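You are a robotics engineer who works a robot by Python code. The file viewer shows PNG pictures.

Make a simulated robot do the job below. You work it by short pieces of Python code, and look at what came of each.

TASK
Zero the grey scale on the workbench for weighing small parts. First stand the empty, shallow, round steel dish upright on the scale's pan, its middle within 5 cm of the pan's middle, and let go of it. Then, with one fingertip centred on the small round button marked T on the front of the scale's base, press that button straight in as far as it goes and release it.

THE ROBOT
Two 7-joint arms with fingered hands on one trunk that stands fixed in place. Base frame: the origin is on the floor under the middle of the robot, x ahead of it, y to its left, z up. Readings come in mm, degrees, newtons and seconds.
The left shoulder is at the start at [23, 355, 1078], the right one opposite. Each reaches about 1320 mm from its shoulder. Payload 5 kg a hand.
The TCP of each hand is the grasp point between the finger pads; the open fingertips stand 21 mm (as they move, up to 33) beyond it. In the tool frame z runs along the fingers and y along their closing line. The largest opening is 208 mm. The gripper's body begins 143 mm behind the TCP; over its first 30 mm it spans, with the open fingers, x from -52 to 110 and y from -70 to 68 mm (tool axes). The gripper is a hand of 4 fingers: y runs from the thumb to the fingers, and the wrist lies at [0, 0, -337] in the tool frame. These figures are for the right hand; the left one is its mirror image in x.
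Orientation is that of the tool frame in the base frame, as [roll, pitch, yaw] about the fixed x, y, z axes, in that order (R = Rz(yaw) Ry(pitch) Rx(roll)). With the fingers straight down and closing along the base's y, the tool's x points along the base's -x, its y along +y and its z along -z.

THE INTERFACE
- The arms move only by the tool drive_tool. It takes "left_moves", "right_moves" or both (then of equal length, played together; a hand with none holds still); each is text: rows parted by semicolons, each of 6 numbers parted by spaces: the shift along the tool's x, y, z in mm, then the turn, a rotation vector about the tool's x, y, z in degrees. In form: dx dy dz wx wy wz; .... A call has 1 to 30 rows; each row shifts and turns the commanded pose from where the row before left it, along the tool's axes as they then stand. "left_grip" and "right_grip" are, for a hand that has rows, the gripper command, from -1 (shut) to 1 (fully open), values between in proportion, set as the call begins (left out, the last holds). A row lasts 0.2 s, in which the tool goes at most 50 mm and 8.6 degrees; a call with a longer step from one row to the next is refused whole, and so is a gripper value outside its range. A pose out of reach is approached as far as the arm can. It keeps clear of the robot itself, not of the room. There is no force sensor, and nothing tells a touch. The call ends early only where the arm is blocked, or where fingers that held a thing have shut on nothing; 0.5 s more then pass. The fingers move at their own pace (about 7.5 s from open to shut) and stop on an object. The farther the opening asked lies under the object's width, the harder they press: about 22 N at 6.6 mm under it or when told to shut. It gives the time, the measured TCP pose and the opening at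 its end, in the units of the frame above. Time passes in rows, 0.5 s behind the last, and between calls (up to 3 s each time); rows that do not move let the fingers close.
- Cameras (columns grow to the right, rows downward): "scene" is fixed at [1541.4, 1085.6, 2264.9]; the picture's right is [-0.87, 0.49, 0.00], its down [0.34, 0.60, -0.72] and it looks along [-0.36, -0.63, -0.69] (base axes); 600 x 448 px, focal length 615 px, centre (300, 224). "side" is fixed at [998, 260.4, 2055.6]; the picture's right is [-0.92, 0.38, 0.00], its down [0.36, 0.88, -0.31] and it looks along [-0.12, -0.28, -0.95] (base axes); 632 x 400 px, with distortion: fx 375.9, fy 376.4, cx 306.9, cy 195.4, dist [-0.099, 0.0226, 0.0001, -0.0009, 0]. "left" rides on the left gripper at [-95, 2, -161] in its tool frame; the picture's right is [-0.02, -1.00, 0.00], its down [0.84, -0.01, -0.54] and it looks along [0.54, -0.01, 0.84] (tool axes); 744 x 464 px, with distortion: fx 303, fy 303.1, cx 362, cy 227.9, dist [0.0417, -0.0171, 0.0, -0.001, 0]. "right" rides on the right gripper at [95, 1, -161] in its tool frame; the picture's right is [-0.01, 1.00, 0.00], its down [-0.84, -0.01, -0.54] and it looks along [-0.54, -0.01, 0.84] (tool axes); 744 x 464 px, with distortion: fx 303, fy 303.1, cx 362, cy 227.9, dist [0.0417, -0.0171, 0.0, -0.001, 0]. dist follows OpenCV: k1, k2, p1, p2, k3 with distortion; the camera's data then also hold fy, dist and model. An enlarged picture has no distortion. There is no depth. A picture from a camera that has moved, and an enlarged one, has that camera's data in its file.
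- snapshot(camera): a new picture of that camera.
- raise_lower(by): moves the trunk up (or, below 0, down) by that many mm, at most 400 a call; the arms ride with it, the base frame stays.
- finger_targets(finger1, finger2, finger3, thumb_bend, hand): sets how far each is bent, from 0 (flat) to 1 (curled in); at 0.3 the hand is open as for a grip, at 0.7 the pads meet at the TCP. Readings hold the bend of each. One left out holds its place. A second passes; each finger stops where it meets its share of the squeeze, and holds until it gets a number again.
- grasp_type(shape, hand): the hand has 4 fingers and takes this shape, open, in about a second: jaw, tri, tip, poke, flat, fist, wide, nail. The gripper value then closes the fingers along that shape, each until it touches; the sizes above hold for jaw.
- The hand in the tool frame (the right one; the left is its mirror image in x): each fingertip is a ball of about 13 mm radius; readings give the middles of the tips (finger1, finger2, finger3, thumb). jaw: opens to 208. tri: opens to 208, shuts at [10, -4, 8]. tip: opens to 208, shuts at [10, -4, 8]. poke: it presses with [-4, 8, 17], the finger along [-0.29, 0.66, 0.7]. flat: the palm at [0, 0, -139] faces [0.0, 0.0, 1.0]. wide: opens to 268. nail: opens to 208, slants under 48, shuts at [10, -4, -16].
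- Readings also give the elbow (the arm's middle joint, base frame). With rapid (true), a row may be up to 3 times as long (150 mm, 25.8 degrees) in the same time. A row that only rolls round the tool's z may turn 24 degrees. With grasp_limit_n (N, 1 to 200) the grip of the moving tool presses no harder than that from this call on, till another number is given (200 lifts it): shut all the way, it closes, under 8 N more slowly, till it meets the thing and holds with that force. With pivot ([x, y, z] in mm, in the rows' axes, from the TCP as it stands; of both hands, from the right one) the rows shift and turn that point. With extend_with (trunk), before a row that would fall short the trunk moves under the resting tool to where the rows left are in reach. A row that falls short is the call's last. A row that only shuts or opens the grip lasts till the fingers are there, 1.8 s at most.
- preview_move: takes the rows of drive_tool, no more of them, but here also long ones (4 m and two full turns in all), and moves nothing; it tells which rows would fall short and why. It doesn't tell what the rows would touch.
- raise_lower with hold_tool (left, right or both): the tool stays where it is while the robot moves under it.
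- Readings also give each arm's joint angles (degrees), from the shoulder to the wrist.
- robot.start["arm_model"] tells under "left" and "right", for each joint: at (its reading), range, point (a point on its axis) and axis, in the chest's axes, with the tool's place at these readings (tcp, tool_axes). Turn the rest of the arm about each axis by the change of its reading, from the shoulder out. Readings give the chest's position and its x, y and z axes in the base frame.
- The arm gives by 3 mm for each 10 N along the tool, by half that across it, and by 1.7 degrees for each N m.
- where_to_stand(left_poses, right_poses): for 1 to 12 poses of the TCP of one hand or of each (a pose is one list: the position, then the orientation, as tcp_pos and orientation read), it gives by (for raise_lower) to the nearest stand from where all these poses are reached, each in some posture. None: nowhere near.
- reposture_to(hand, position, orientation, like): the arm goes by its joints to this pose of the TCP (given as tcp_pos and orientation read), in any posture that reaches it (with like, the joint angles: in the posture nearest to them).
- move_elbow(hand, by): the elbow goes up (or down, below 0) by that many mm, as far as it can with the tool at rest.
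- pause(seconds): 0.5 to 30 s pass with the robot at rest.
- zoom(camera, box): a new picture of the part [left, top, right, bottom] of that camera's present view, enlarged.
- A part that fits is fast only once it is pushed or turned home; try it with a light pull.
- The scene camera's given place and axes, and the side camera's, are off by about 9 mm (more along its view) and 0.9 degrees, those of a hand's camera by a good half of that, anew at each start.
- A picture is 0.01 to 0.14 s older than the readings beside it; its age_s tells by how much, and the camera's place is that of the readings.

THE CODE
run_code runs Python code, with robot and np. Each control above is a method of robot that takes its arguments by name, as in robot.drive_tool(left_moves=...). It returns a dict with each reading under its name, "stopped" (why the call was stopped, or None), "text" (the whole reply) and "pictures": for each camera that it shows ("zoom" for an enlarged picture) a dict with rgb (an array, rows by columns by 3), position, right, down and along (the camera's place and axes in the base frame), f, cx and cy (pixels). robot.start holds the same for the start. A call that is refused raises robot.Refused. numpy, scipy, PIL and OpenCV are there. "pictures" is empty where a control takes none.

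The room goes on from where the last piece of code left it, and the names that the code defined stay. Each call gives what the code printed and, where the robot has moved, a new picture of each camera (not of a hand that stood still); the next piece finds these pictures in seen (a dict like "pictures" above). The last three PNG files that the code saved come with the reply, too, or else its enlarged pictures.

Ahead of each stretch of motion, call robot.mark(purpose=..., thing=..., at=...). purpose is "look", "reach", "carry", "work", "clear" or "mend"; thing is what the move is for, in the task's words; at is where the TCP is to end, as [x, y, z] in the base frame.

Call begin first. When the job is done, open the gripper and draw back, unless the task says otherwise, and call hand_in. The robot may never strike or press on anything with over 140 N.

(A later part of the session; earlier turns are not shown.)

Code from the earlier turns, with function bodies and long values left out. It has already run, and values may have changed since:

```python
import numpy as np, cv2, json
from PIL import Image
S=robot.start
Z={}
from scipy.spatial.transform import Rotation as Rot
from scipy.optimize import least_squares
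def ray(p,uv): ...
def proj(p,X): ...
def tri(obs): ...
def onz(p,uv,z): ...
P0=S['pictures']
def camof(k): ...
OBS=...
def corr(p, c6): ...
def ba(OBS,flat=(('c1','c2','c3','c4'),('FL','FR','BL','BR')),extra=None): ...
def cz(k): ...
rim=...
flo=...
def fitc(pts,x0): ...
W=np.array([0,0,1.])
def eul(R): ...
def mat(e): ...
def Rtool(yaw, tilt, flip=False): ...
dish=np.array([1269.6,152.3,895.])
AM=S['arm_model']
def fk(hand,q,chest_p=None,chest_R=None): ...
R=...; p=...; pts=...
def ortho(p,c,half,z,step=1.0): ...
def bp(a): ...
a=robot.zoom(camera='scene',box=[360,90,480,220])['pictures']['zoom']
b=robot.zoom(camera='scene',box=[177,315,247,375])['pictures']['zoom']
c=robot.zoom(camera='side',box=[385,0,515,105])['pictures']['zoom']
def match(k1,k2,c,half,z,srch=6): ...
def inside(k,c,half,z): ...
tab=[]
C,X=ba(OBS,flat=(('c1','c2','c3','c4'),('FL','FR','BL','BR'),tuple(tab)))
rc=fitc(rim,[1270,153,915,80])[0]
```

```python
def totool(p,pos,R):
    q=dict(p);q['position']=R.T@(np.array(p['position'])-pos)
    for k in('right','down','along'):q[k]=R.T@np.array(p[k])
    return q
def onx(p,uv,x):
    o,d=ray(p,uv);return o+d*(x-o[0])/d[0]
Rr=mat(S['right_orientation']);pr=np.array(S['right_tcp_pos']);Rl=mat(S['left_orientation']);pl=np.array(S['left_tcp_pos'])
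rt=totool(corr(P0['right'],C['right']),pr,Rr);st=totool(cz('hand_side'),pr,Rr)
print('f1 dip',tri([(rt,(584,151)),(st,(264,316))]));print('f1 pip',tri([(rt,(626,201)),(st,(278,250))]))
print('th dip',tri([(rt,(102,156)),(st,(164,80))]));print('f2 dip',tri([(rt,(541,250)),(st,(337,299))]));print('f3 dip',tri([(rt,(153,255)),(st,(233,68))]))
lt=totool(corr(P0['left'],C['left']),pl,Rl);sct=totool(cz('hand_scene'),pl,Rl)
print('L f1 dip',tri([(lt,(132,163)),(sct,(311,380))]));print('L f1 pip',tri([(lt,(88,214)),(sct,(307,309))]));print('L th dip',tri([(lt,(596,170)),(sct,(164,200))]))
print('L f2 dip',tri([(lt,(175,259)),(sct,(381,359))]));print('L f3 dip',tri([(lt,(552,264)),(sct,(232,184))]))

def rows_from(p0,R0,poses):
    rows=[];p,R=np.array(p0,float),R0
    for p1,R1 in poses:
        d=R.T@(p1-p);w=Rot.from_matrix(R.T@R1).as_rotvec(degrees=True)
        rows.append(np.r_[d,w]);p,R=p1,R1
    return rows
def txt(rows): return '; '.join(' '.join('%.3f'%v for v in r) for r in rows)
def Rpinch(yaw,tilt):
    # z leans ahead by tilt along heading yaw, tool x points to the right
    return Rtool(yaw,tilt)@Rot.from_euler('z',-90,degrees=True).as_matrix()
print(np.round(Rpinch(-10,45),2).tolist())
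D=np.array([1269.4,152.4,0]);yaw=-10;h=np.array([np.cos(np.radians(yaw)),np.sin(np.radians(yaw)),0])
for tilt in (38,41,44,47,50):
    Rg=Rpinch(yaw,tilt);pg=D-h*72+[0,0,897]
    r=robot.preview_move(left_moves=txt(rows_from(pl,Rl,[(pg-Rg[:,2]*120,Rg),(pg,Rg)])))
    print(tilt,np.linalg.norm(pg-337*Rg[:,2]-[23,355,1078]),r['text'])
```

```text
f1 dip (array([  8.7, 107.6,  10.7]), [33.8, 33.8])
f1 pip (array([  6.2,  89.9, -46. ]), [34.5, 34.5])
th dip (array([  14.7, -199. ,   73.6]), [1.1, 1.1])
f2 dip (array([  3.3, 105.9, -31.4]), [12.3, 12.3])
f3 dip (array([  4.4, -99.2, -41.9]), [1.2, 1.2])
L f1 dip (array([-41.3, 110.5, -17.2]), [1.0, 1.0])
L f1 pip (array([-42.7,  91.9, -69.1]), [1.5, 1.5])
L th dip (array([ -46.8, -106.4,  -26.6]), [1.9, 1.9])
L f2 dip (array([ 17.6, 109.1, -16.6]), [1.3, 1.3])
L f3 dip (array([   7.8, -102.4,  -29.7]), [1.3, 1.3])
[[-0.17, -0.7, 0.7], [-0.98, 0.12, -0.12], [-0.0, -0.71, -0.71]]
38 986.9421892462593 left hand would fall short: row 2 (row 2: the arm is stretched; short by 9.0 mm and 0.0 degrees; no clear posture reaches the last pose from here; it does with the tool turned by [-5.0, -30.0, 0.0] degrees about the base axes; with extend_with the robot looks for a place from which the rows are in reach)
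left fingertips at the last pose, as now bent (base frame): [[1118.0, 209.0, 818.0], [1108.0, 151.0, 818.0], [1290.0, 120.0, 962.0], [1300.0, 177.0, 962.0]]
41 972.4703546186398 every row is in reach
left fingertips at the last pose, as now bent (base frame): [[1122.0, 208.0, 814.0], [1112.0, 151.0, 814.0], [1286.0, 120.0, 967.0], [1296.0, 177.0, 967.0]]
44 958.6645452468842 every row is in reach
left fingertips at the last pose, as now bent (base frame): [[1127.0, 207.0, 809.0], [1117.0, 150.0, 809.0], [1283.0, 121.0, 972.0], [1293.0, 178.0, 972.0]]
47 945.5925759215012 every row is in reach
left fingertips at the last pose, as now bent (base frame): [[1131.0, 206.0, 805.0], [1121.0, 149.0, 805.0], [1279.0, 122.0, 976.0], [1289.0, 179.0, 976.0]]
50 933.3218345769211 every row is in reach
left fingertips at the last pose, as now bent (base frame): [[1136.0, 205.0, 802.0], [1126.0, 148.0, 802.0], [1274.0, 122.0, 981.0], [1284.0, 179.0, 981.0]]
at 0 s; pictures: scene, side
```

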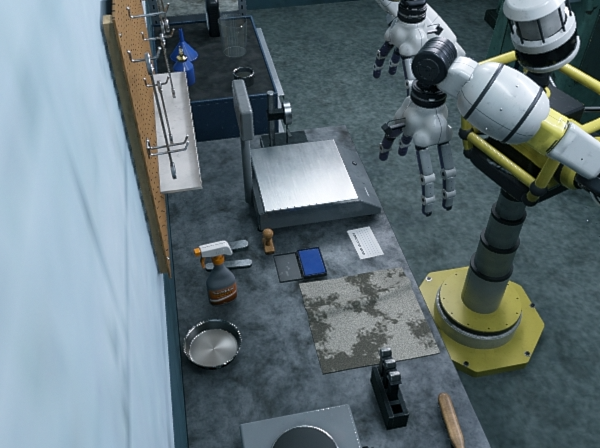

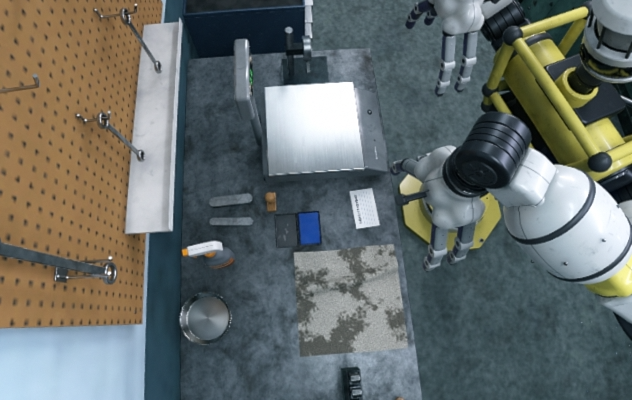

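```python
from scipy.spatial.transform import Slerp
def ease(n,a=0.25):
    t=np.arange(1,n+1)/n;v=1/(1-a)
    return np.where(t<a,v*t*t/(2*a),np.where(t>1-a,1-v*(1-t)**2/(2*a),v*(t-a/2)))
def bez(P,s):
    P=[np.array(p,float) for p in P]
    while len(P)>1:P=[(1-s)*a+s*b for a,b in zip(P,P[1:])]
    return P[0]
def slerp(R0,R1,s): return Slerp([0,1],Rot.from_matrix([R0,R1]))(np.clip(s,0,1)).as_matrix()
def show(r,hs=('left','right')):
    print('stopped',r['stopped'],'t',r['time'])
    for hn in hs:
        for k in ('tcp_pos','orientation','gripper_width','fingertips','bend','joint angles','elbow'):print(' ',hn,k,r.get(hn+'_'+k))
    print(' chest',r.get('chest position'))
tilt=44;Rg=Rpinch(yaw,tilt);pg=D-h*69+[0,0,903]
wd=np.sin(np.radians(26))*h-np.cos(np.radians(26))*W
ph=pg-wd*55
poses=[(bez([pl,pl+[260,8,-40],ph-Rg[:,2]*120,ph],s),slerp(Rl,Rg,s/0.85)) for s in ease(24)]
rows=rows_from(pl,Rl,poses)
print(ph,max(np.linalg.norm(r[:3]) for r in rows),max(np.linalg.norm(r[3:]) for r in rows))
pv=robot.preview_move(left_moves=txt(rows+rows_from(ph,Rg,[((ph+pg)/2,Rg),(pg,Rg)])));print(pv['text'])
if pv['text'].startswith('every row'):
    robot.mark(purpose='reach',thing='steel dish',at=[float(v) for v in pg])
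    r=robot.drive_tool(left_moves=txt(rows),left_grip=2*22/208-1);show(r,['left']);cmdL=(ph,Rg)
```

```text
[1177.7  168.6  952.4] 40.09099648760191 6.307656915350138
every row is in reach
left fingertips at the last pose, as now bent (base frame): [[1130.0, 206.0, 815.0], [1120.0, 149.0, 815.0], [1286.0, 120.0, 977.0], [1296.0, 178.0, 977.0]]
stopped None t 5.2
  left tcp_pos [1178.6, 169.4, 951.9]
  left orientation [-136.3, 0.0, -100.0]
  left gripper_width 21.0
  left fingertips [[-28.8, 22.5, 8.4], [29.4, 23.3, 8.4], [28.2, -24.0, 7.8], [-29.0, -24.1, 9.3]]
  left bend [0.66, 0.66, 0.66, 0.66]
  left joint angles [105.0, 9.4, -111.5, 40.9, -83.7, 47.8, 25.4]
  left elbow [518.6, 405.0, 1191.8]
 chest [3.5, 0.3, 1078.2]
at 5 s; pictures: scene, left, side
```

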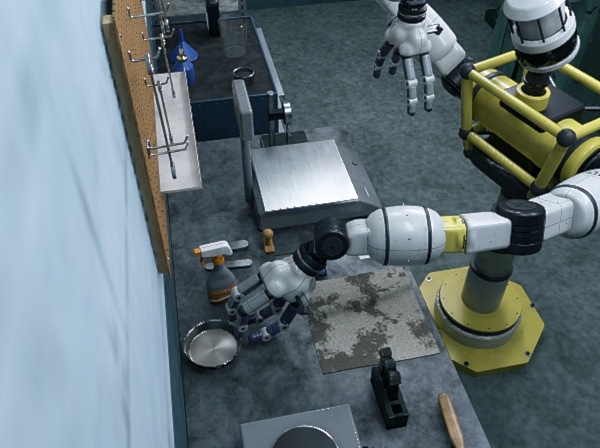

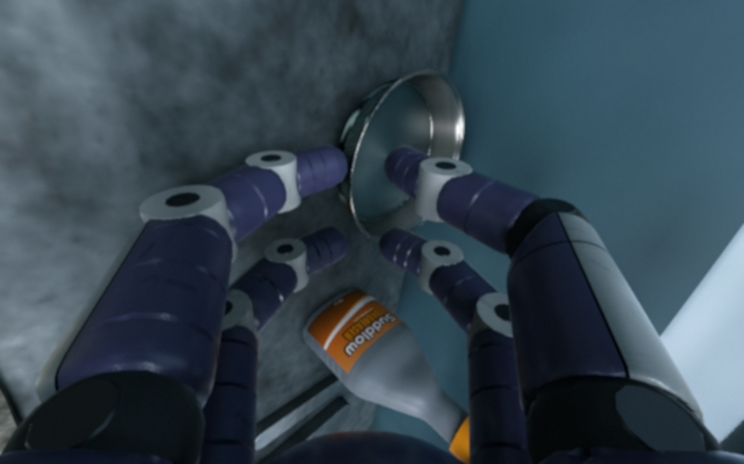

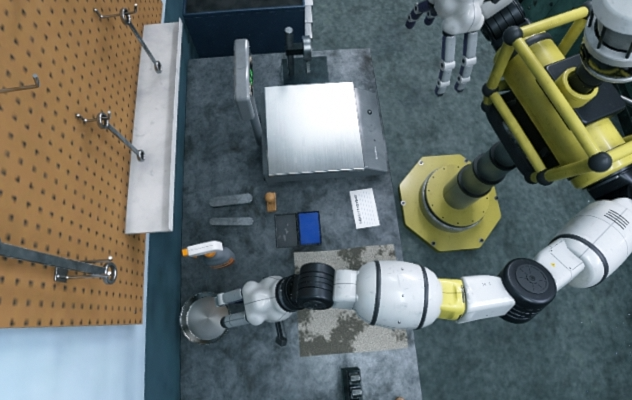

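```python
R1=r
Z['h1_left']=robot.zoom(camera='left',box=[200,50,540,290])['pictures']['zoom']
Z['h1_scene']=robot.zoom(camera='scene',box=[172,265,322,377])['pictures']['zoom']
zz=robot.zoom(camera='side',box=[170,270,300,352]);Z['h1_side']=zz['pictures']['zoom']
print({k:v for k,v in zz.items() if k not in('pictures',)})
def circ(c,rad,n=(0,0,1),N=60):
    n=np.array(n,float);n/=np.linalg.norm(n);a=np.cross(n,[1,0.1,0]);a/=np.linalg.norm(a);b=np.cross(n,a)
    t=np.linspace(0,2*np.pi,N,endpoint=False);return np.array(c)+rad*(np.outer(np.cos(t),a)+np.outer(np.sin(t),b))
def overlay(p,sets,name,balls=()):
    im=np.ascontiguousarray(p['rgb'].copy())
    sets=list(sets)+[(circ(b,13,np.array(b)-p['position'],24),(255,255,0)) for b in balls]
    for Q,col in sets:
        for u_,v_ in proj(p,Q):
            if abs(u_)<5000 and abs(v_)<5000: cv2.circle(im,(int(u_),int(v_)),1,col,-1)
    Image.fromarray(im).save(name)
def tipsof(r,hn): return np.array(r[hn+'_tcp_pos'])+np.array(r[hn+'_fingertips'])@mat(r[hn+'_orientation']).T
for k in ('h1_left','h1_scene','h1_side'):
    overlay(cz(k),[(circ(rc[:3],rc[3]),(255,0,0)),(circ([rc[0],rc[1],879],63.6),(0,255,0)),(circ([rc[0],rc[1],867],60),(0,255,255))],k+'.png',tipsof(r,'left'))
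```

```text
{'stopped': None, 'text': '4.59 times; it has an f, cx and cy of its own', '4.59 times; it has an f, cx and cy of its own': ''}
at 5 s; pictures: h1_left.png, h1_scene.png, h1_side.png
```

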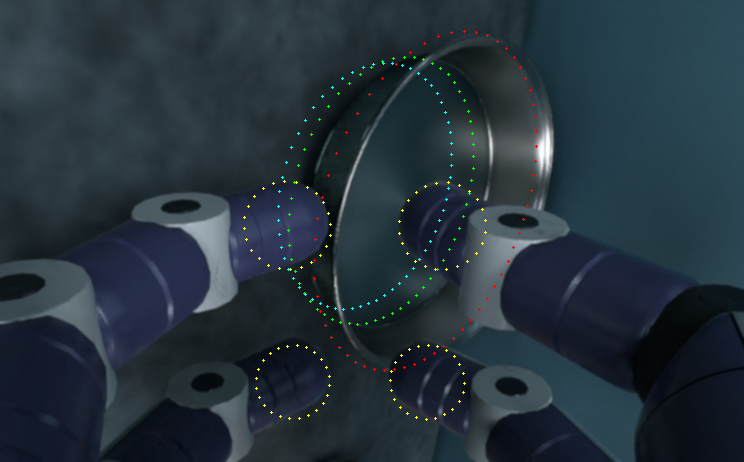

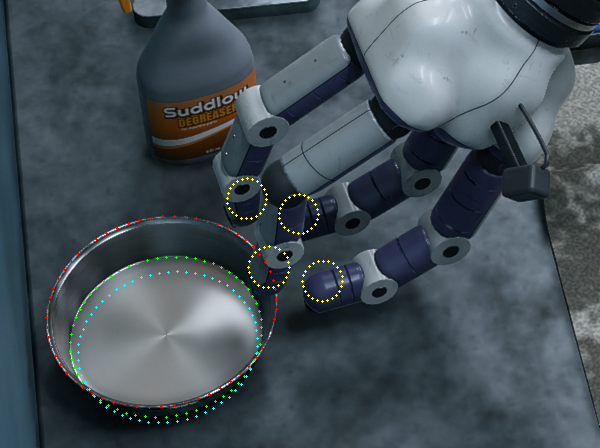

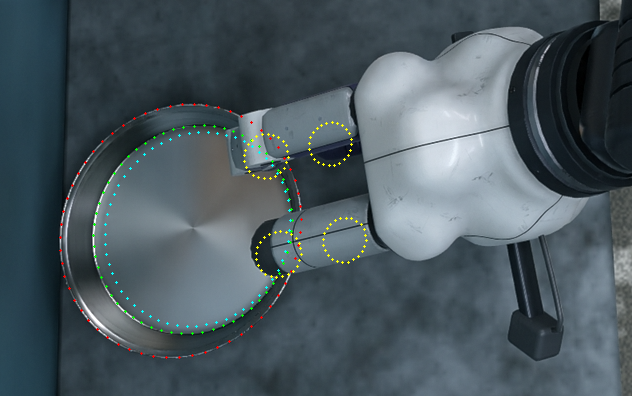

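```python
print(Z['h1_left']['position'],R1['pictures']['left']['position'],seen['left']['position'])
Z['p0_left']=P0['left'];Z['p0_right']=P0['right'];Z['p1_left']=seen['left']
rimL=[(483,35),(455,40),(425,58),(395,88),(368,128),(347,178),(335,230),(333,280),(342,330),(365,362),(515,47),(540,80),(552,125),(551,170),(545,200)]
def fitrim_img(p,pts,x0,rad=75.4):
    def res(x):
        return [np.hypot(*(onz(p,uv,x[2])[:2]-x[:2]))-rad for uv in pts]
    s=least_squares(res,x0);return s.x,np.round(s.fun,1)
print(fitrim_img(cz('h1_left'),rimL,rc[:3]))
OBS.update({'j1':[('h1_left',(180,206)),('h1_scene',(378,292))],'j2':[('h1_left',(207,382)),('h1_scene',(351,222))],'j3':[('h1_left',(517,220)),('h1_scene',(285,255))],'j4':[('h1_left',(511,386)),('h1_scene',(242,188))],
'j5':[('p1_left',(182,199)),('h1_scene',(451,251))],'j6':[('p1_left',(503,312)),('h1_scene',(268,132))],
's1':[('p0_left',(132,163)),('hand_scene',(311,380))],'s2':[('p0_left',(88,214)),('hand_scene',(307,309))],'s3':[('p0_left',(596,170)),('hand_scene',(164,200))],'s4':[('p0_left',(175,259)),('hand_scene',(381,359))]})
for n in ('j1','j2','j3','j4','j5','j6'):
    Xn,e=tri([(cz(k),uv) for k,uv in OBS[n]]);print(n,mat(R1['left_orientation']).T@(Xn-R1['left_tcp_pos']),e)
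Z['d1_left']=robot.zoom(camera='left',box=[270,55,560,250])['pictures']['zoom']
Z['d1_scene']=robot.zoom(camera='scene',box=[205,285,305,360])['pictures']['zoom']
```

```text
Traceback (most recent call last):
  File "code14", line 2, in <module>
    print(Z['h1_left']['position'],R1['pictures']['left']['position'],seen['left']['position'])
                                   ~~~~~~~~~~~~~~^^^^^^^^
KeyError: 'left'
at 5 s; pictures: none, as the robot has not moved
```

```python
print(R1['text']);print(list(seen))
Z['p0_left']=P0['left'];Z['p0_right']=P0['right'];Z['p1_left']=robot.snapshot(camera='left')['pictures']['left']
print(Z['h1_left']['position'],Z['p1_left']['position'])
cl_tool=totool(P0['left'],pl,Rl);cr_tool=totool(P0['right'],pr,Rr)
def pose_from_cam(p,ct):
    Rc=np.array([p['right'],p['down'],p['along']]).T;Rt=np.array([ct['right'],ct['down'],ct['along']]).T
    R=Rot.from_matrix(Rc@Rt.T).as_matrix();return np.array(p['position'])-R@ct['position'],R
print(cl_tool['position'],cr_tool['position'])
pp,RR=pose_from_cam(Z['p1_left'],cl_tool);print(pp,eul(RR),fk('left',R1['left_joint angles'],R1['chest position'],R1['chest axes'])[0])
rimL=[(483,35),(455,40),(425,58),(395,88),(368,128),(347,178),(335,230),(333,280),(342,330),(365,362),(515,47),(540,80),(552,125),(551,170),(545,200)]
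def fitrim_img(p,pts,x0,rad=75.4):
    def res(x):
        return [np.hypot(*(onz(p,uv,x[2])[:2]-x[:2]))-rad for uv in pts]
    s=least_squares(res,x0);return s.x,np.round(s.fun,1)
print(fitrim_img(cz('h1_left'),rimL,rc[:3]))
OBS.update({'j1':[('h1_left',(180,206)),('h1_scene',(378,292))],'j2':[('h1_left',(207,382)),('h1_scene',(351,222))],'j3':[('h1_left',(517,220)),('h1_scene',(285,255))],'j4':[('h1_left',(511,386)),('h1_scene',(242,188))],
'j5':[('p1_left',(182,199)),('h1_scene',(451,251))],'j6':[('p1_left',(503,312)),('h1_scene',(268,132))],
's1':[('p0_left',(132,163)),('hand_scene',(311,380))],'s2':[('p0_left',(88,214)),('hand_scene',(307,309))],'s3':[('p0_left',(596,170)),('hand_scene',(164,200))],'s4':[('p0_left',(175,259)),('hand_scene',(381,359))]})
for n in ('j1','j2','j3','j4','j5','j6'):
    Xn,e=tri([(cz(k),uv) for k,uv in OBS[n]]);print(n,mat(R1['left_orientation']).T@(Xn-R1['left_tcp_pos']),e)
Z['d1_left']=robot.zoom(camera='left',box=[270,55,560,250])['pictures']['zoom']
Z['d1_scene']=robot.zoom(camera='scene',box=[205,285,305,360])['pictures']['zoom']
```

```text
time: 5.2
left_tcp_pos: [1178.6, 169.4, 951.9]
left_orientation: [-136.3, 0.0, -100.0]
left_gripper_width: 21.0
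left_shape: jaw
left_bend: [0.66, 0.66, 0.66, 0.66]
left_fingertips: [[-28.8, 22.5, 8.4], [29.4, 23.3, 8.4], [28.2, -24.0, 7.8], [-29.0, -24.1, 9.3]]
left_joint angles: [105.0, 9.4, -111.5, 40.9, -83.7, 47.8, 25.4]
left_elbow: [518.6, 405.0, 1191.8]
right_tcp_pos: [398.9, -244.0, 1204.4]
right_orientation: [180.0, 0.0, 171.7]
right_gripper_width: 208.1
right_shape: jaw
right_bend: [0.3, 0.3, 0.3, 0.3]
right_fingertips: [[29.4, 116.0, 8.9], [-29.1, 115.8, 8.7], [-28.7, -116.2, 9.3], [29.0, -118.0, 8.3]]
right_joint angles: [146.0, 42.5, -95.4, 112.6, -39.4, 103.2, 172.5]
right_elbow: [252.2, -672.7, 1405.1]
left joints allow a turn about the tool's z of: [190.0, -150.0]
trunk travel left (down, up): [-456.0, 165.0]
chest position: [3.5, 0.3, 1078.2]
chest axes: [[0.9999, 0.0, -0.011], [0.0, 1.0, 0.0], [0.011, 0.0, 0.9999]]
['scene', 'right', 'left', 'side']
[1083.8  282.1 1065.7] [1083.8  282.1 1065.7]
[ -95.7    1.9 -158.5] [  93.3    0.9 -160. ]
[1176.   168.2  952.6] [-136.3   -0.1 -100.1] [1178.8  169.6  951.6]
(array([1271.3,  151.9,  916.7]), array([-0.4,  0.1,  0.4,  0.6,  1. ,  0.6,  0. , -0.6, -0.3, -0.7, -1.3,
       -1.4,  0.3,  1.1,  0.5]))
j1 [-42.9  49.7  -9.6] [2.0, 2.0]
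j2 [ 13.9  47.9 -11.9] [0.7, 0.7]
j3 [-42.6 -38.1 -17.2] [1.1, 1.1]
j4 [ 15.7 -47.6 -10.3] [0.3, 0.3]
j5 [-46.6  66.8 -63.2] [2.3, 2.3]
j6 [ 15.6 -65.7 -59. ] [0.3, 0.3]
at 5 s; pictures: 098_zoom.png, 099_zoom.png
```

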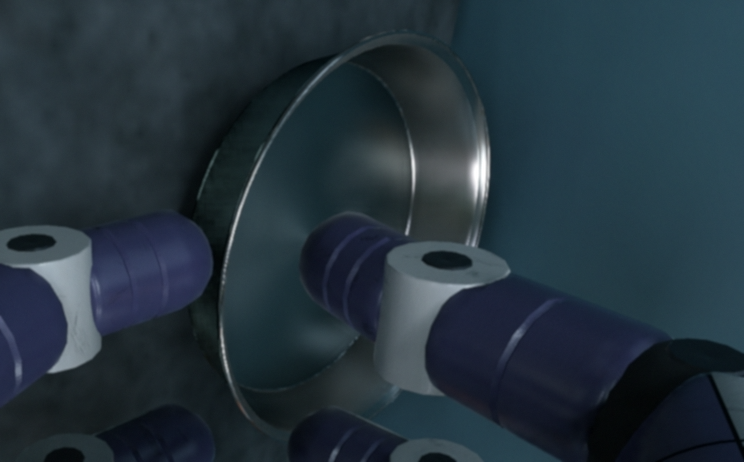

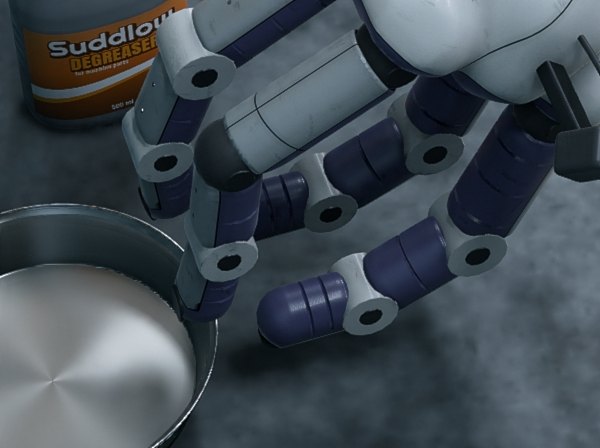

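```python
OBS.update({'j1':[('d1_left',(31,242)),('d1_scene',(371,317))],'j2':[('h1_left',(207,382)),('d1_scene',(330,214.5))],'j3':[('d1_left',(447,260)),('d1_scene',(230,263))],'j4':[('h1_left',(511,386)),('d1_scene',(165,162.5))],
'j5':[('p1_left',(182,199)),('d1_scene',(477.5,256))],'j6':[('p1_left',(503,312)),('d1_scene',(205,78))],
'tip1':[('d1_left',(165,261)),('d1_scene',(288,316))]})
for n in ('j1','j2','j3','j4','j5','j6','tip1'):
    Xn,e=tri([(cz(k),uv) for k,uv in OBS[n]]);print(n,mat(R1['left_orientation']).T@(Xn-R1['left_tcp_pos']),e)
rim['d1_left']=[(400,31),(365,37),(325,63),(290,101),(258,150),(235,205),(222,260),(218,320),(225,380),(245,418),(440,43),(470,77),(487,125),(491,170),(485,220)]
OBS['rimc']=[('dish_scene',tuple(proj(cz('dish_scene'),rc[:3])[0])),('dish_side',tuple(proj(cz('dish_side'),rc[:3])[0]))]
def extra(C,X):
    r=[];rads=[]
    for k,l in rim.items():
        q=corr(Z[k],C[camof(k)])
        rads+=[np.hypot(*(onz(q,uv,X['rimc'][2])[:2]-X['rimc'][:2])) for uv in l]
    rads=np.array(rads);extra.rad=rads.mean();extra.sd=rads.std()
    r+=list((rads-rads.mean())/0.6)
    Rt=mat(R1['left_orientation'])
    xs=[(Rt.T@(X[n]-R1['left_tcp_pos']))[0] for n in('j1','j2','j3','j4')]
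    r+=[(xs[1]-xs[0]-58)/1,(xs[3]-xs[2]-58)/1]
    r+=list((X['tip1']-tipsof(R1,'left')[0])/2.5)
    return r
C0,X0=C,X
C,X=ba(OBS,flat=(('c1','c2','c3','c4'),('FL','FR','BL','BR'),tuple(tab)),extra=extra);print(extra.rad,extra.sd)
for n in ('j1','j2','j3','j4','j5','j6','tip1'): print(n,mat(R1['left_orientation']).T@(X[n]-R1['left_tcp_pos']))
for n in ('s1','s2','s3','s4'): print(n,Rl.T@(X[n]-pl))
rc=np.r_[X['rimc'],extra.rad];zt=X['t0'][2];fl=fitc(flo,[1270,153,880,65])[0];print(fl)
for k in ('d1_left','d1_scene'):
    overlay(cz(k),[(circ(rc[:3],rc[3]),(255,0,0)),(circ(fl[:3],fl[3]),(0,255,0)),(circ([rc[0],rc[1],zt],60),(0,255,255))],k+'.png',tipsof(R1,'left'))
```

```text
j1 [-43.7  49.4 -10.8] [2.5, 2.5]
j2 [ 12.8  47.9 -12.4] [1.3, 1.3]
j3 [-42.9 -38.2 -17.2] [1.6, 1.6]
j4 [ 15.6 -47.6  -9.9] [0.6, 0.6]
j5 [-46.4  67.2 -62.7] [2.4, 2.4]
j6 [ 15.3 -65.5 -59.2] [0.2, 0.2]
tip1 [-31.7  23.6  11.6] [2.7, 2.7]
cost 58.62492300245985 144
scene [-4.87, -0.12, 6.96, -0.21, 0.5, 0.3]
side [8.29, 0.62, 7.44, 0.07, -0.07, 0.2]
left [1.67, 0.93, -5.73, 0.3, -0.63, -0.07]
right [5.75, 3.15, -2.36, 0.07, 0.68, 0.47]
T [ 545.3 -262.   938.4] [2.1 1.7 2.3]
dot [ 575.7 -161.6  934.4] [1.8 1.5 2.3]
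FL [661.1 -72.8 976.9] [1.6 1.3 2.2]
FR [ 562.1 -370.9  976.7] [2.3 2.  2.3]
BL [ 941.8 -164.9  977. ] [1.8 1.6 2.2]
BR [ 841.7 -463.4  977. ] [2.4 2.3 2.3]
c1 [743.4  75.  877.9] [1.3 1.2 2.4]
c2 [712.2 -48.  878. ] [1.5 1.3 2.3]
c3 [638.1 -29.7 877.7] [1.6 1.4 2.3]
c4 [669.6  93.6 877.8] [1.4 1.2 2.4]
k1 [752.7 461.4 883.1] [1.2 1.2 2.6]
k2 [655.9 164.8 878.9] [1.4 1.2 3.2]
ink1 [837.4 -21.6 886.6] [1.7 1.5 2.5]
ink2 [896.1 -40.8 888.5] [1.7 1.6 2.5]
dish [1267.2  155.7  892.1] [1.6 1.3 2.3]
t0 [1129.2  196.6  876.1] [1.4 1.1 2. ]
t1 [1159.3  260.9  876.1] [1.4 1.  2. ]
t2 [1099.2  132.3  876.1] [1.5 1.2 2.1]
t5 [717.5 115.1 875.9] [1.3 1.1 2.1]
t6 [782.   88.6 876. ] [1.4 1.2 2.1]
t7 [751.6 -40.2 876. ] [1.7 1.4 2.1]
j1 [1141.5  219.2  927.8] [1.4 1.1 2.1]
j2 [1131.1  161.9  927.7] [1.4 1.3 2. ]
j3 [1199.9  208.6  994.1] [1.5 1.1 1.8]
j4 [1201.   149.   994.6] [1.5 1.2 1.8]
j5 [1093.6  229.7  951.6] [1.2 1.5 2.8]
j6 [1180.7  152.8 1043.2] [1.5 1.3 1.8]
s1 [ 715.9  259.4 1250.2] [1.1 1.2 1.9]
s2 [ 714.3  240.9 1301.7] [1.1 1.3 1.9]
s3 [ 683.7   36.5 1251. ] [2.4 3.  3.9]
s4 [ 657.2  266.3 1249.8] [1.2 1.3 2. ]
tip1 [1173.   201.1  929.7] [1.4 1.1 1.7]
rimc [1267.4  155.1  919.3] [1.5 1.1 1.7]
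74.72897549065597 0.5876183957054294
j1 [-42.6  49.3 -13.8]
j2 [ 15.6  49.6 -13.9]
j3 [-42.3 -39.4 -20.7]
j4 [ 16.2 -48.  -13.2]
j5 [-44.6  68.3 -64.9]
j6 [ 16.  -66.6 -62.5]
tip1 [-30.3  23.3   8.4]
s1 [-43.4 112.8 -20.9]
s2 [-44.5  94.2 -72.4]
s3 [ -43.4 -112.5  -21.7]
s4 [ 15.6 111.2 -20.5]
[1267.6  154.7  889.2   63.1]
at 5 s; pictures: d1_left.png, d1_scene.png
```

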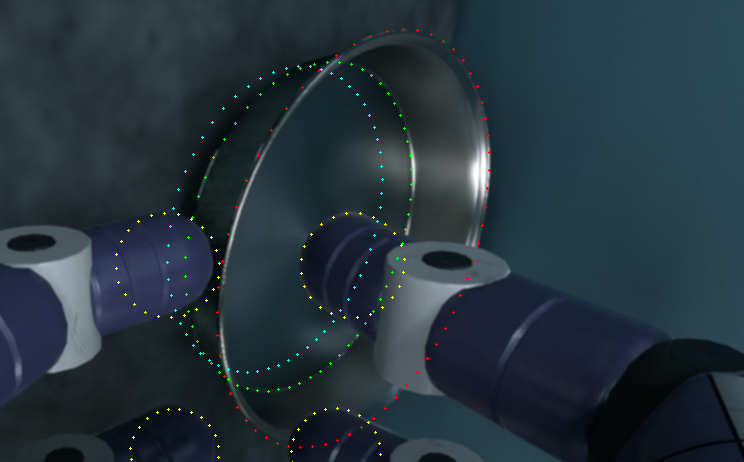

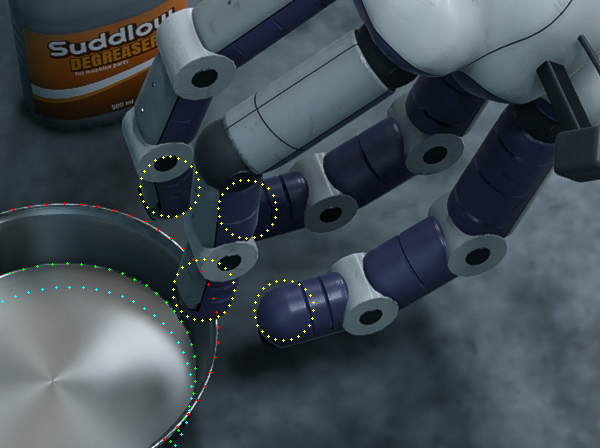

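```python
D=np.array([rc[0],rc[1],0]);Rg2=Rpinch(yaw,42)
p1=D-h*69.8+[0,0,916.5];pg=D-h*68+[0,0,910.5]
p0,R0=cmdL
poses=[(p0+(p1-p0)*s,slerp(R0,Rg2,s*1.5)) for s in ease(7,.35)]
rows=rows_from(p0,R0,poses)
pv=robot.preview_move(left_moves=txt(rows+rows_from(p1,Rg2,[(pg,Rg2)])));print(pv['text'])
if pv['text'].startswith('every row'):
    robot.mark(purpose='reach',thing='steel dish',at=[float(v) for v in pg])
    r=robot.drive_tool(left_moves=txt(rows));show(r,['left']);cmdL=(p1,Rg2);R2=r
    Z['d2_left']=robot.zoom(camera='left',box=[230,50,560,300])['pictures']['zoom']
    Z['d2_scene']=robot.zoom(camera='scene',box=[177,295,297,385])['pictures']['zoom']
    for k in ('d2_left','d2_scene'):
        overlay(cz(k),[(circ(rc[:3],rc[3]),(255,0,0)),(circ(fl[:3],fl[3]),(0,255,0))],k+'.png',tipsof(r,'left'))
    print(p1,tipsof(r,'left'))
```

```text
every row is in reach
left fingertips at the last pose, as now bent (base frame): [[1195.0, 197.0, 887.0], [1185.0, 140.0, 888.0], [1219.0, 134.0, 920.0], [1230.0, 191.0, 919.0]]
stopped None t 6.9
  left tcp_pos [1199.2, 167.9, 916.1]
  left orientation [-138.2, -0.1, -99.7]
  left gripper_width 21.0
  left fingertips [[-28.8, 22.5, 8.4], [29.4, 23.3, 8.4], [28.2, -24.0, 7.8], [-29.0, -24.1, 9.3]]
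  left bend [0.66, 0.66, 0.66, 0.66]
  left joint angles [100.0, 3.4, -108.5, 26.8, -80.3, 49.8, 16.1]
  left elbow [529.3, 348.5, 1148.4]
 chest [3.3, 0.3, 1078.2]
[1198.6  167.3  916.5] [[1193.   198.1  894.8]
 [1182.6  140.9  894.4]
 [1217.2  136.2  926.3]
 [1227.9  192.4  925.2]]
at 7 s; pictures: scene, left, side, d2_left.png, d2_scene.png
```

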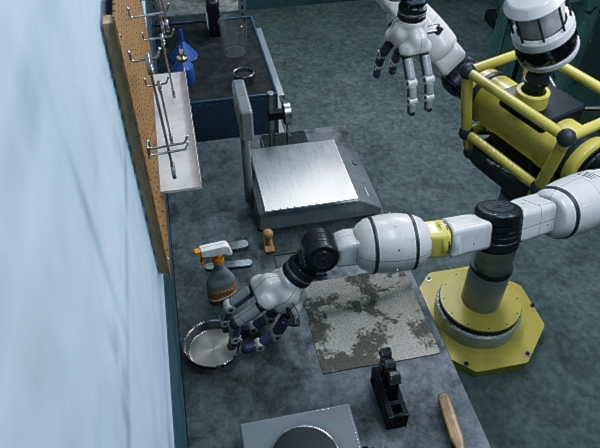

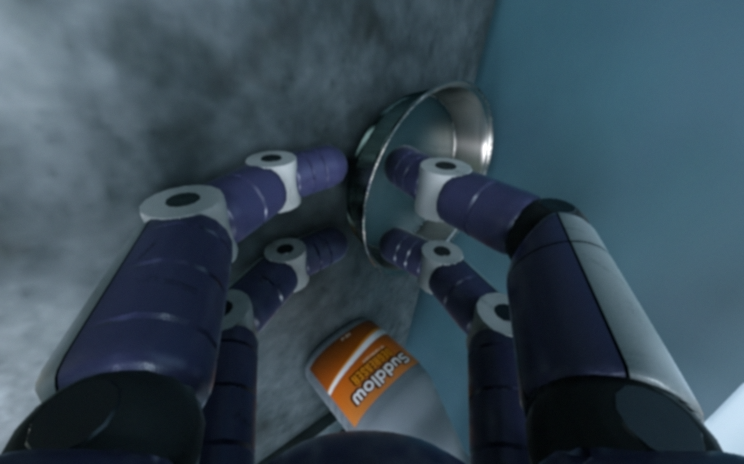

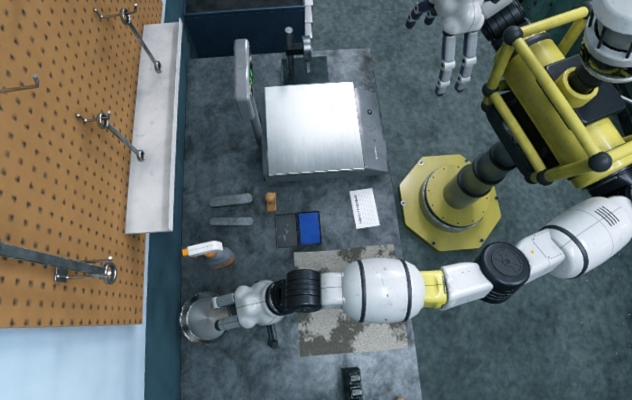

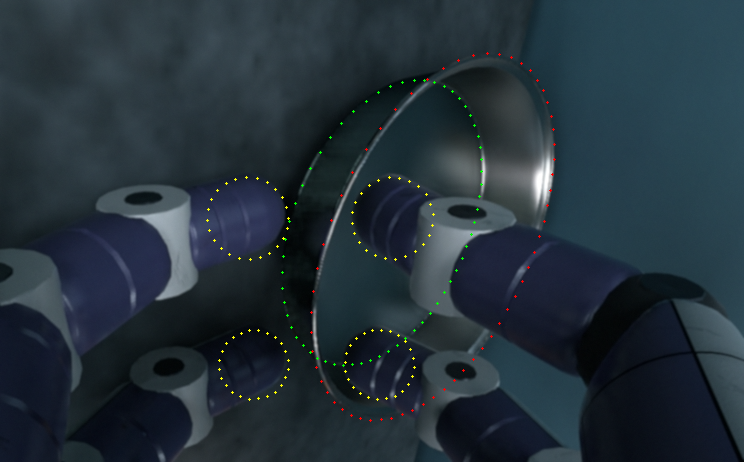

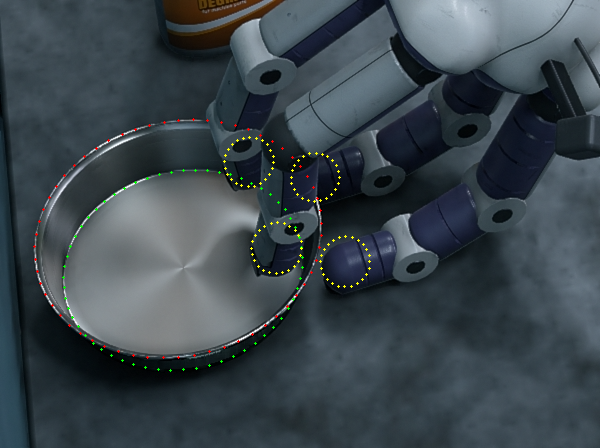

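```python
p0,R0=cmdL
pg=D-h*68.3+[0,0,910.3]
poses=[(p0+(pg-p0)*s,R0) for s in (.6,1,1,1,1,1,1)]
r=robot.drive_tool(left_moves=txt(rows_from(p0,R0,poses)),left_grip=-1);show(r,['left']);cmdL=(pg,R0);R3=r
Z['d3_left']=robot.zoom(camera='left',box=[230,50,560,300])['pictures']['zoom']
Z['d3_scene']=robot.zoom(camera='scene',box=[177,295,297,385])['pictures']['zoom']
for k in ('d3_left','d3_scene'):
    overlay(cz(k),[(circ(rc[:3],rc[3]),(255,0,0)),(circ(fl[:3],fl[3]),(0,255,0))],k+'.png',tipsof(r,'left'))
print(pg,tipsof(r,'left'))
```

```text
stopped None t 8.9
  left tcp_pos [1200.6, 168.1, 908.0]
  left orientation [-138.5, -0.1, -99.7]
  left gripper_width 5.1
  left fingertips [[-29.0, 10.6, 7.5], [29.9, 11.3, 8.0], [28.9, -13.9, 7.3], [-28.8, -15.5, 6.8]]
  left bend [0.71, 0.71, 0.7, 0.68]
  left joint angles [99.4, 2.6, -108.3, 25.1, -80.0, 50.0, 15.0]
  left elbow [527.9, 342.8, 1145.9]
 chest [3.6, 0.4, 1078.2]
[1200.1  167.   910.3] [[1202.6  197.2  895.3]
 [1192.4  139.1  894.6]
 [1210.8  137.1  911.8]
 [1221.3  193.8  913.1]]
at 9 s; pictures: scene, left, side, d3_left.png, d3_scene.png
```

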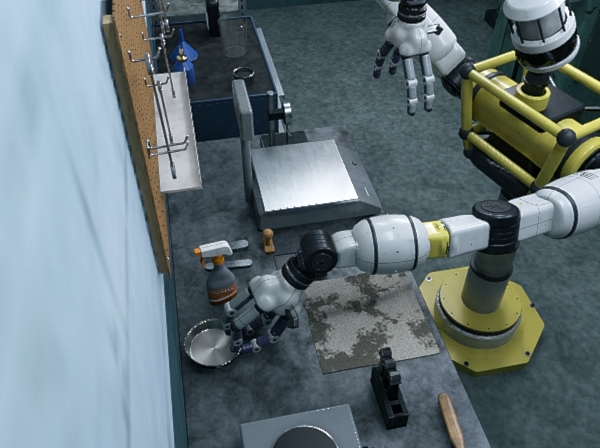

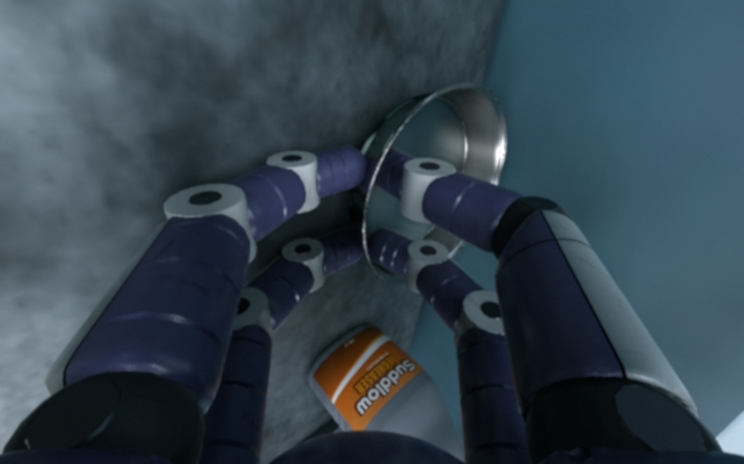

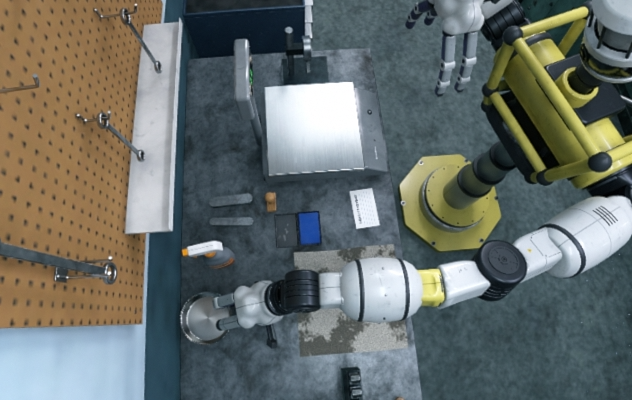

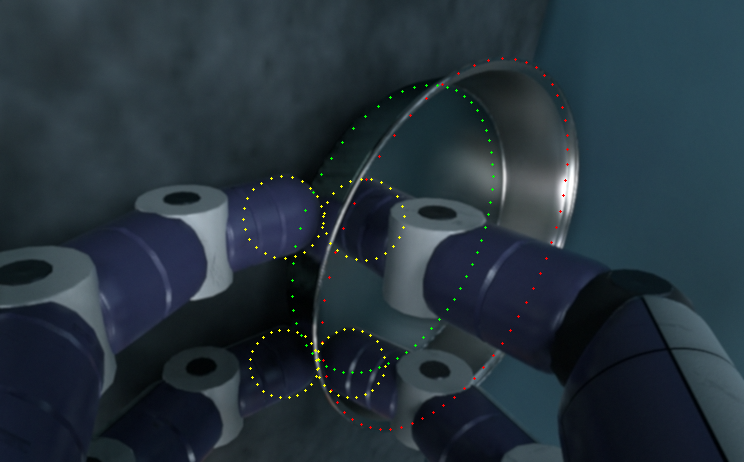

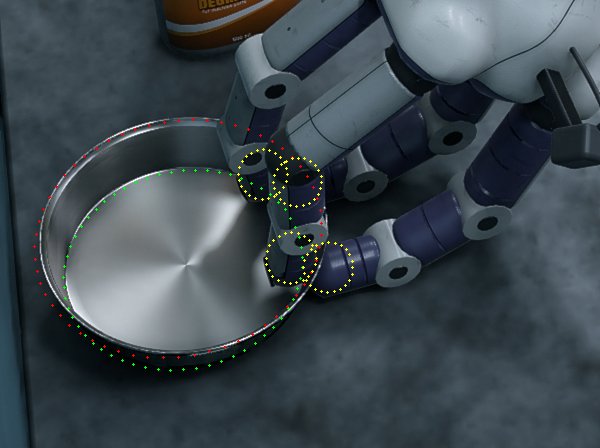

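```python
pan=(X['FL']+X['FR']+X['BL']+X['BR'])/4;print(pan)
p0,R0=cmdL
pu=p0-h*60+[0,0,70];Ru=Rpinch(yaw,38)
poses=[(bez([p0,p0+[0,0,35]-h*6,pu],s),slerp(R0,Ru,s*s)) for s in ease(8,.4)]
rows=rows_from(p0,R0,poses)
pv=robot.preview_move(left_moves=txt(rows));print(pv['text'])
if pv['text'].startswith('every row'):
    robot.mark(purpose='carry',thing='steel dish',at=[708.,-215.,1010.])
    r=robot.drive_tool(left_moves=txt(rows));show(r,['left']);cmdL=(pu,Ru);R4=r
    Z['d4_left']=robot.zoom(camera='left',box=[260,50,590,300])['pictures']['zoom']
    Z['d4_scene']=robot.zoom(camera='scene',box=[185,275,305,365])['pictures']['zoom']
    Z['d4_side']=robot.zoom(camera='side',box=[170,280,290,360])['pictures']['zoom']
```

```text
[ 751.7 -268.   976.9]
every row is in reach
left fingertips at the last pose, as now bent (base frame): [[1142.0, 207.0, 967.0], [1132.0, 150.0, 967.0], [1152.0, 146.0, 983.0], [1163.0, 203.0, 983.0]]
stopped None t 11.1
  left tcp_pos [1141.9, 178.0, 978.8]
  left orientation [-142.2, -0.1, -99.8]
  left gripper_width 5.1
  left fingertips [[-29.0, 10.6, 7.5], [29.9, 11.3, 8.0], [28.9, -13.9, 7.3], [-29.2, -13.8, 6.7]]
  left bend [0.71, 0.71, 0.7, 0.69]
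  left joint angles [108.2, 10.0, -111.0, 41.8, -79.3, 56.1, 23.2]
  left elbow [510.2, 409.2, 1219.9]
 chest [3.8, 0.3, 1077.7]
at 11 s; pictures: scene, left, side, 111_zoom.png, 112_zoom.png, 113_zoom.png
```

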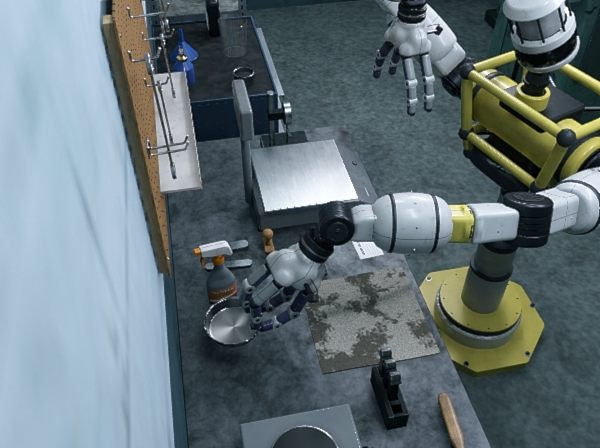

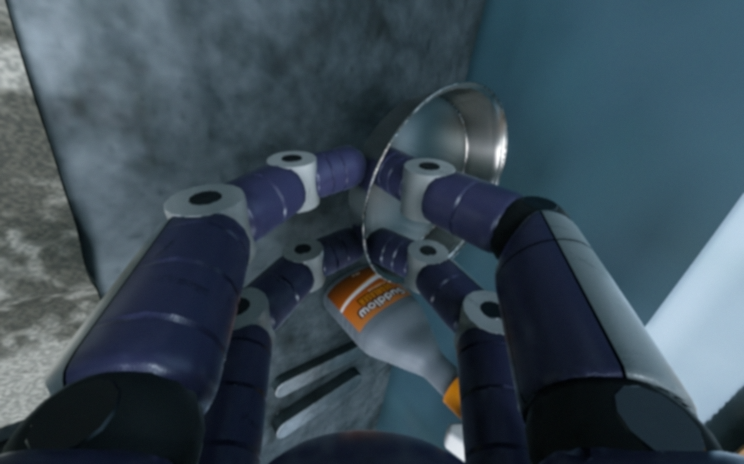

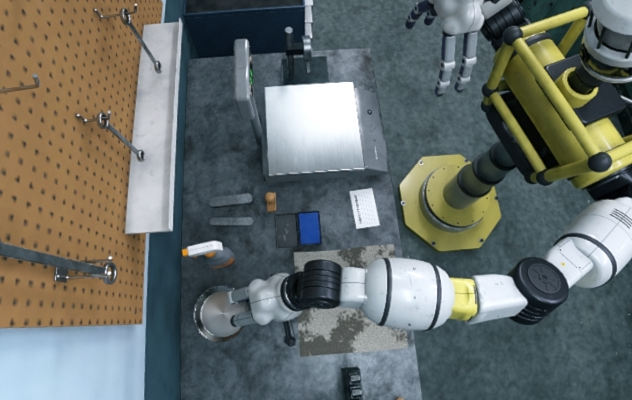

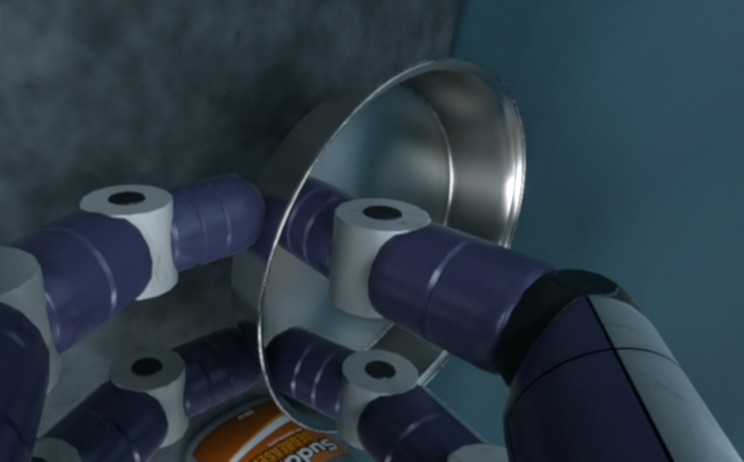

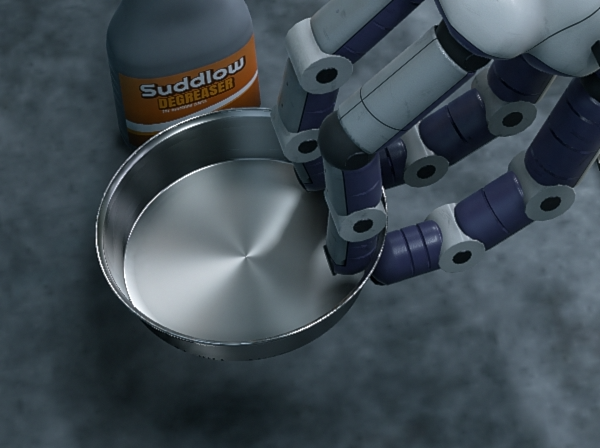

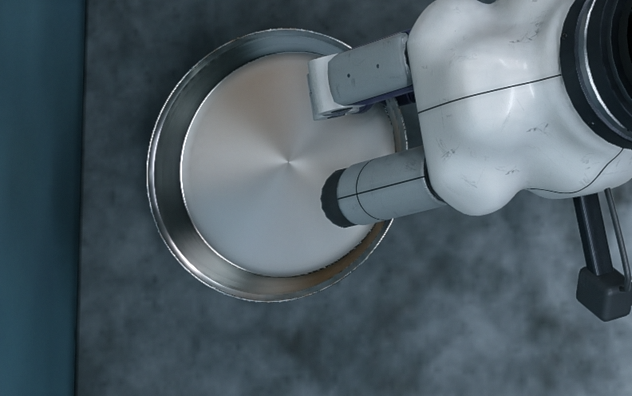

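```python
def fitdish(pts,c0,rad=74.7):
    def nrm(x): n=np.array([x[3],x[4],1.]);return n/np.linalg.norm(n)
    def res(x):
        n=nrm(x);r=[]
        for k,l in pts.items():
            for uv in l:
                o,d=ray(cz(k),uv);q=o+d*((x[:3]-o)@n)/(d@n);r.append(np.linalg.norm(q-x[:3])-rad)
        return r
    s=least_squares(res,np.r_[c0,0,0]);return s.x[:3],nrm(s.x),np.std(s.fun)
pts4={'d4_left':[(450,58),(410,68),(370,95),(330,135),(295,190),(270,250),(258,320),(265,375),(285,412),(490,70),(515,105),(526,160),(520,215)],
'd4_scene':[(96,230),(103,192),(130,152),(175,121),(235,107),(265,108),(105,272),(135,312),(180,336),(232,344),(290,334),(340,308),(372,272),(385,215)],
'd4_side':[(147,170),(155,125),(185,75),(230,42),(285,28),(335,38),(156,225),(190,273),(230,295),(272,301),(330,285),(375,246),(405,130)]}
dc,dn,e=fitdish(pts4,[1208,166,990]);print(dc,np.round(dn,3).tolist(),e)
# dish in the commanded tool frame
dc_t=cmdL[1].T@(dc-cmdL[0]);dn_t=cmdL[1].T@dn;print(dc_t,np.round(dn_t,3).tolist())
print('lean ahead/left deg',np.degrees(dn@h),np.degrees(dn@np.cross(W,h)))
for dep in (30,32,34,38,42):
    out=[]
    for k,l in {'d4_scene':[(245,360),(180,348),(305,346)],'d4_left':[(232,280),(285,135),(320,103)]}.items():
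        for uv in l:
            o,d=ray(cz(k),uv);c_=dc-dn*dep;q=o+d*((c_-o)@dn)/(d@dn);out.append(round(float(np.linalg.norm(q-c_)),1))
    print(dep,out)
def align(a,b):
    ax=np.cross(a,b);s=np.linalg.norm(ax)
    return Rot.from_rotvec(ax/s*np.arctan2(s,a@b)).as_matrix() if s>1e-9 else np.eye(3)
def place_pose(yw,zrim):
    R=Rpinch(yw,38);R=align(R@dn_t,W)@R
    return np.array([pan[0],pan[1],zrim])-R@dc_t,R
for yw in (-40,-50,-60,-70):
    pp,Rp=place_pose(yw,pan[2]+43)
    pv=robot.preview_move(left_moves=txt(rows_from(*cmdL,[(np.array([950,120,1080.]),slerp(cmdL[1],Rp,.3)),(pp+[0,0,50],Rp),(pp,Rp)])))
    print(yw,pp,pp-337*Rp[:,2],pv['text'])
# slope of the scale's front
Uv=(X['BL']+X['BR']-X['FL']-X['FR']);Uv[2]=0;Uv/=np.linalg.norm(Uv);Vv=np.cross(W,Uv);print(np.degrees(np.arctan2(Uv[1],Uv[0])))
a1=tri([(cz('front_right'),(676,168)),(cz('scale_scene'),(536,316)),(cz('scale_side'),(542,350)),(cz('scale_left'),(62,297))]);a2=tri([(cz('front_right'),(104,83)),(cz('scale_side'),(506,97)),(cz('scale_left'),(528,388))])
print(a1,a2)
for n,q in (('a1',a1[0]),('a2',a2[0]),('T',X['T']),('dot',X['dot']),('FL',X['FL']),('FR',X['FR'])): print(n,np.array([(q-pan)@Uv,(q-pan)@Vv,q[2]]))
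```

```text
[1207.2  166.1  989.8] [0.01, 0.018, 1.0] 0.6851003683188774
[ -0.4 -58.7  33.8] [-0.019, -0.621, -0.784]
lean ahead/left deg 0.3837309669926271 1.0884148285651396
30 [64.4, 64.2, 65.4, 62.8, 64.5, 64.3]
32 [63.1, 63.2, 64.2, 61.4, 63.0, 63.1]
34 [61.7, 62.1, 63.0, 59.9, 61.5, 62.0]
38 [59.1, 60.1, 60.5, 57.2, 58.6, 60.0]
42 [56.4, 58.2, 58.1, 54.5, 55.8, 58.1]
-40 [ 700.2 -225.  1009.9] [ 536.7  -94.4 1274.1] every row is in reach
left fingertips at the last pose, as now bent (base frame): [[717.0, -200.0, 998.0], [680.0, -245.0, 997.0], [695.0, -258.0, 1013.0], [732.0, -213.0, 1014.0]]
-50 [ 708.5 -216.7 1009.9] [ 570.1  -59.7 1274.1] every row is in reach
left fingertips at the last pose, as now bent (base frame): [[729.0, -195.0, 998.0], [685.0, -232.0, 997.0], [697.0, -248.0, 1013.0], [742.0, -210.0, 1014.0]]
-60 [ 718.  -210.  1009.9] [ 609.   -31.3 1274.1] every row is in reach
left fingertips at the last pose, as now bent (base frame): [[742.0, -192.0, 998.0], [692.0, -221.0, 997.0], [702.0, -238.0, 1013.0], [752.0, -209.0, 1014.0]]
-70 [ 728.6 -205.  1009.9] [ 652.3  -10.1 1274.1] every row is in reach
left fingertips at the last pose, as now bent (base frame): [[756.0, -191.0, 998.0], [701.0, -211.0, 997.0], [708.0, -230.0, 1013.0], [762.0, -210.0, 1014.0]]
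-18.235500489253475
(array([577. , -55.1, 916.3]), [1.6, 4.2, 1.5, 3.0]) (array([ 483.8, -332.1,  913.5]), [0.1, 1.3, 1.3])
a1 [-232.5  147.5  916.3]
a2 [-234.4 -144.7  913.5]
T [-197.9  -58.9  938.4]
dot [-200.5   46.   934.4]
FL [-147.1  157.1  976.9]
FR [-147.8 -157.1  976.7]
at 11 s; pictures: scene, side
```

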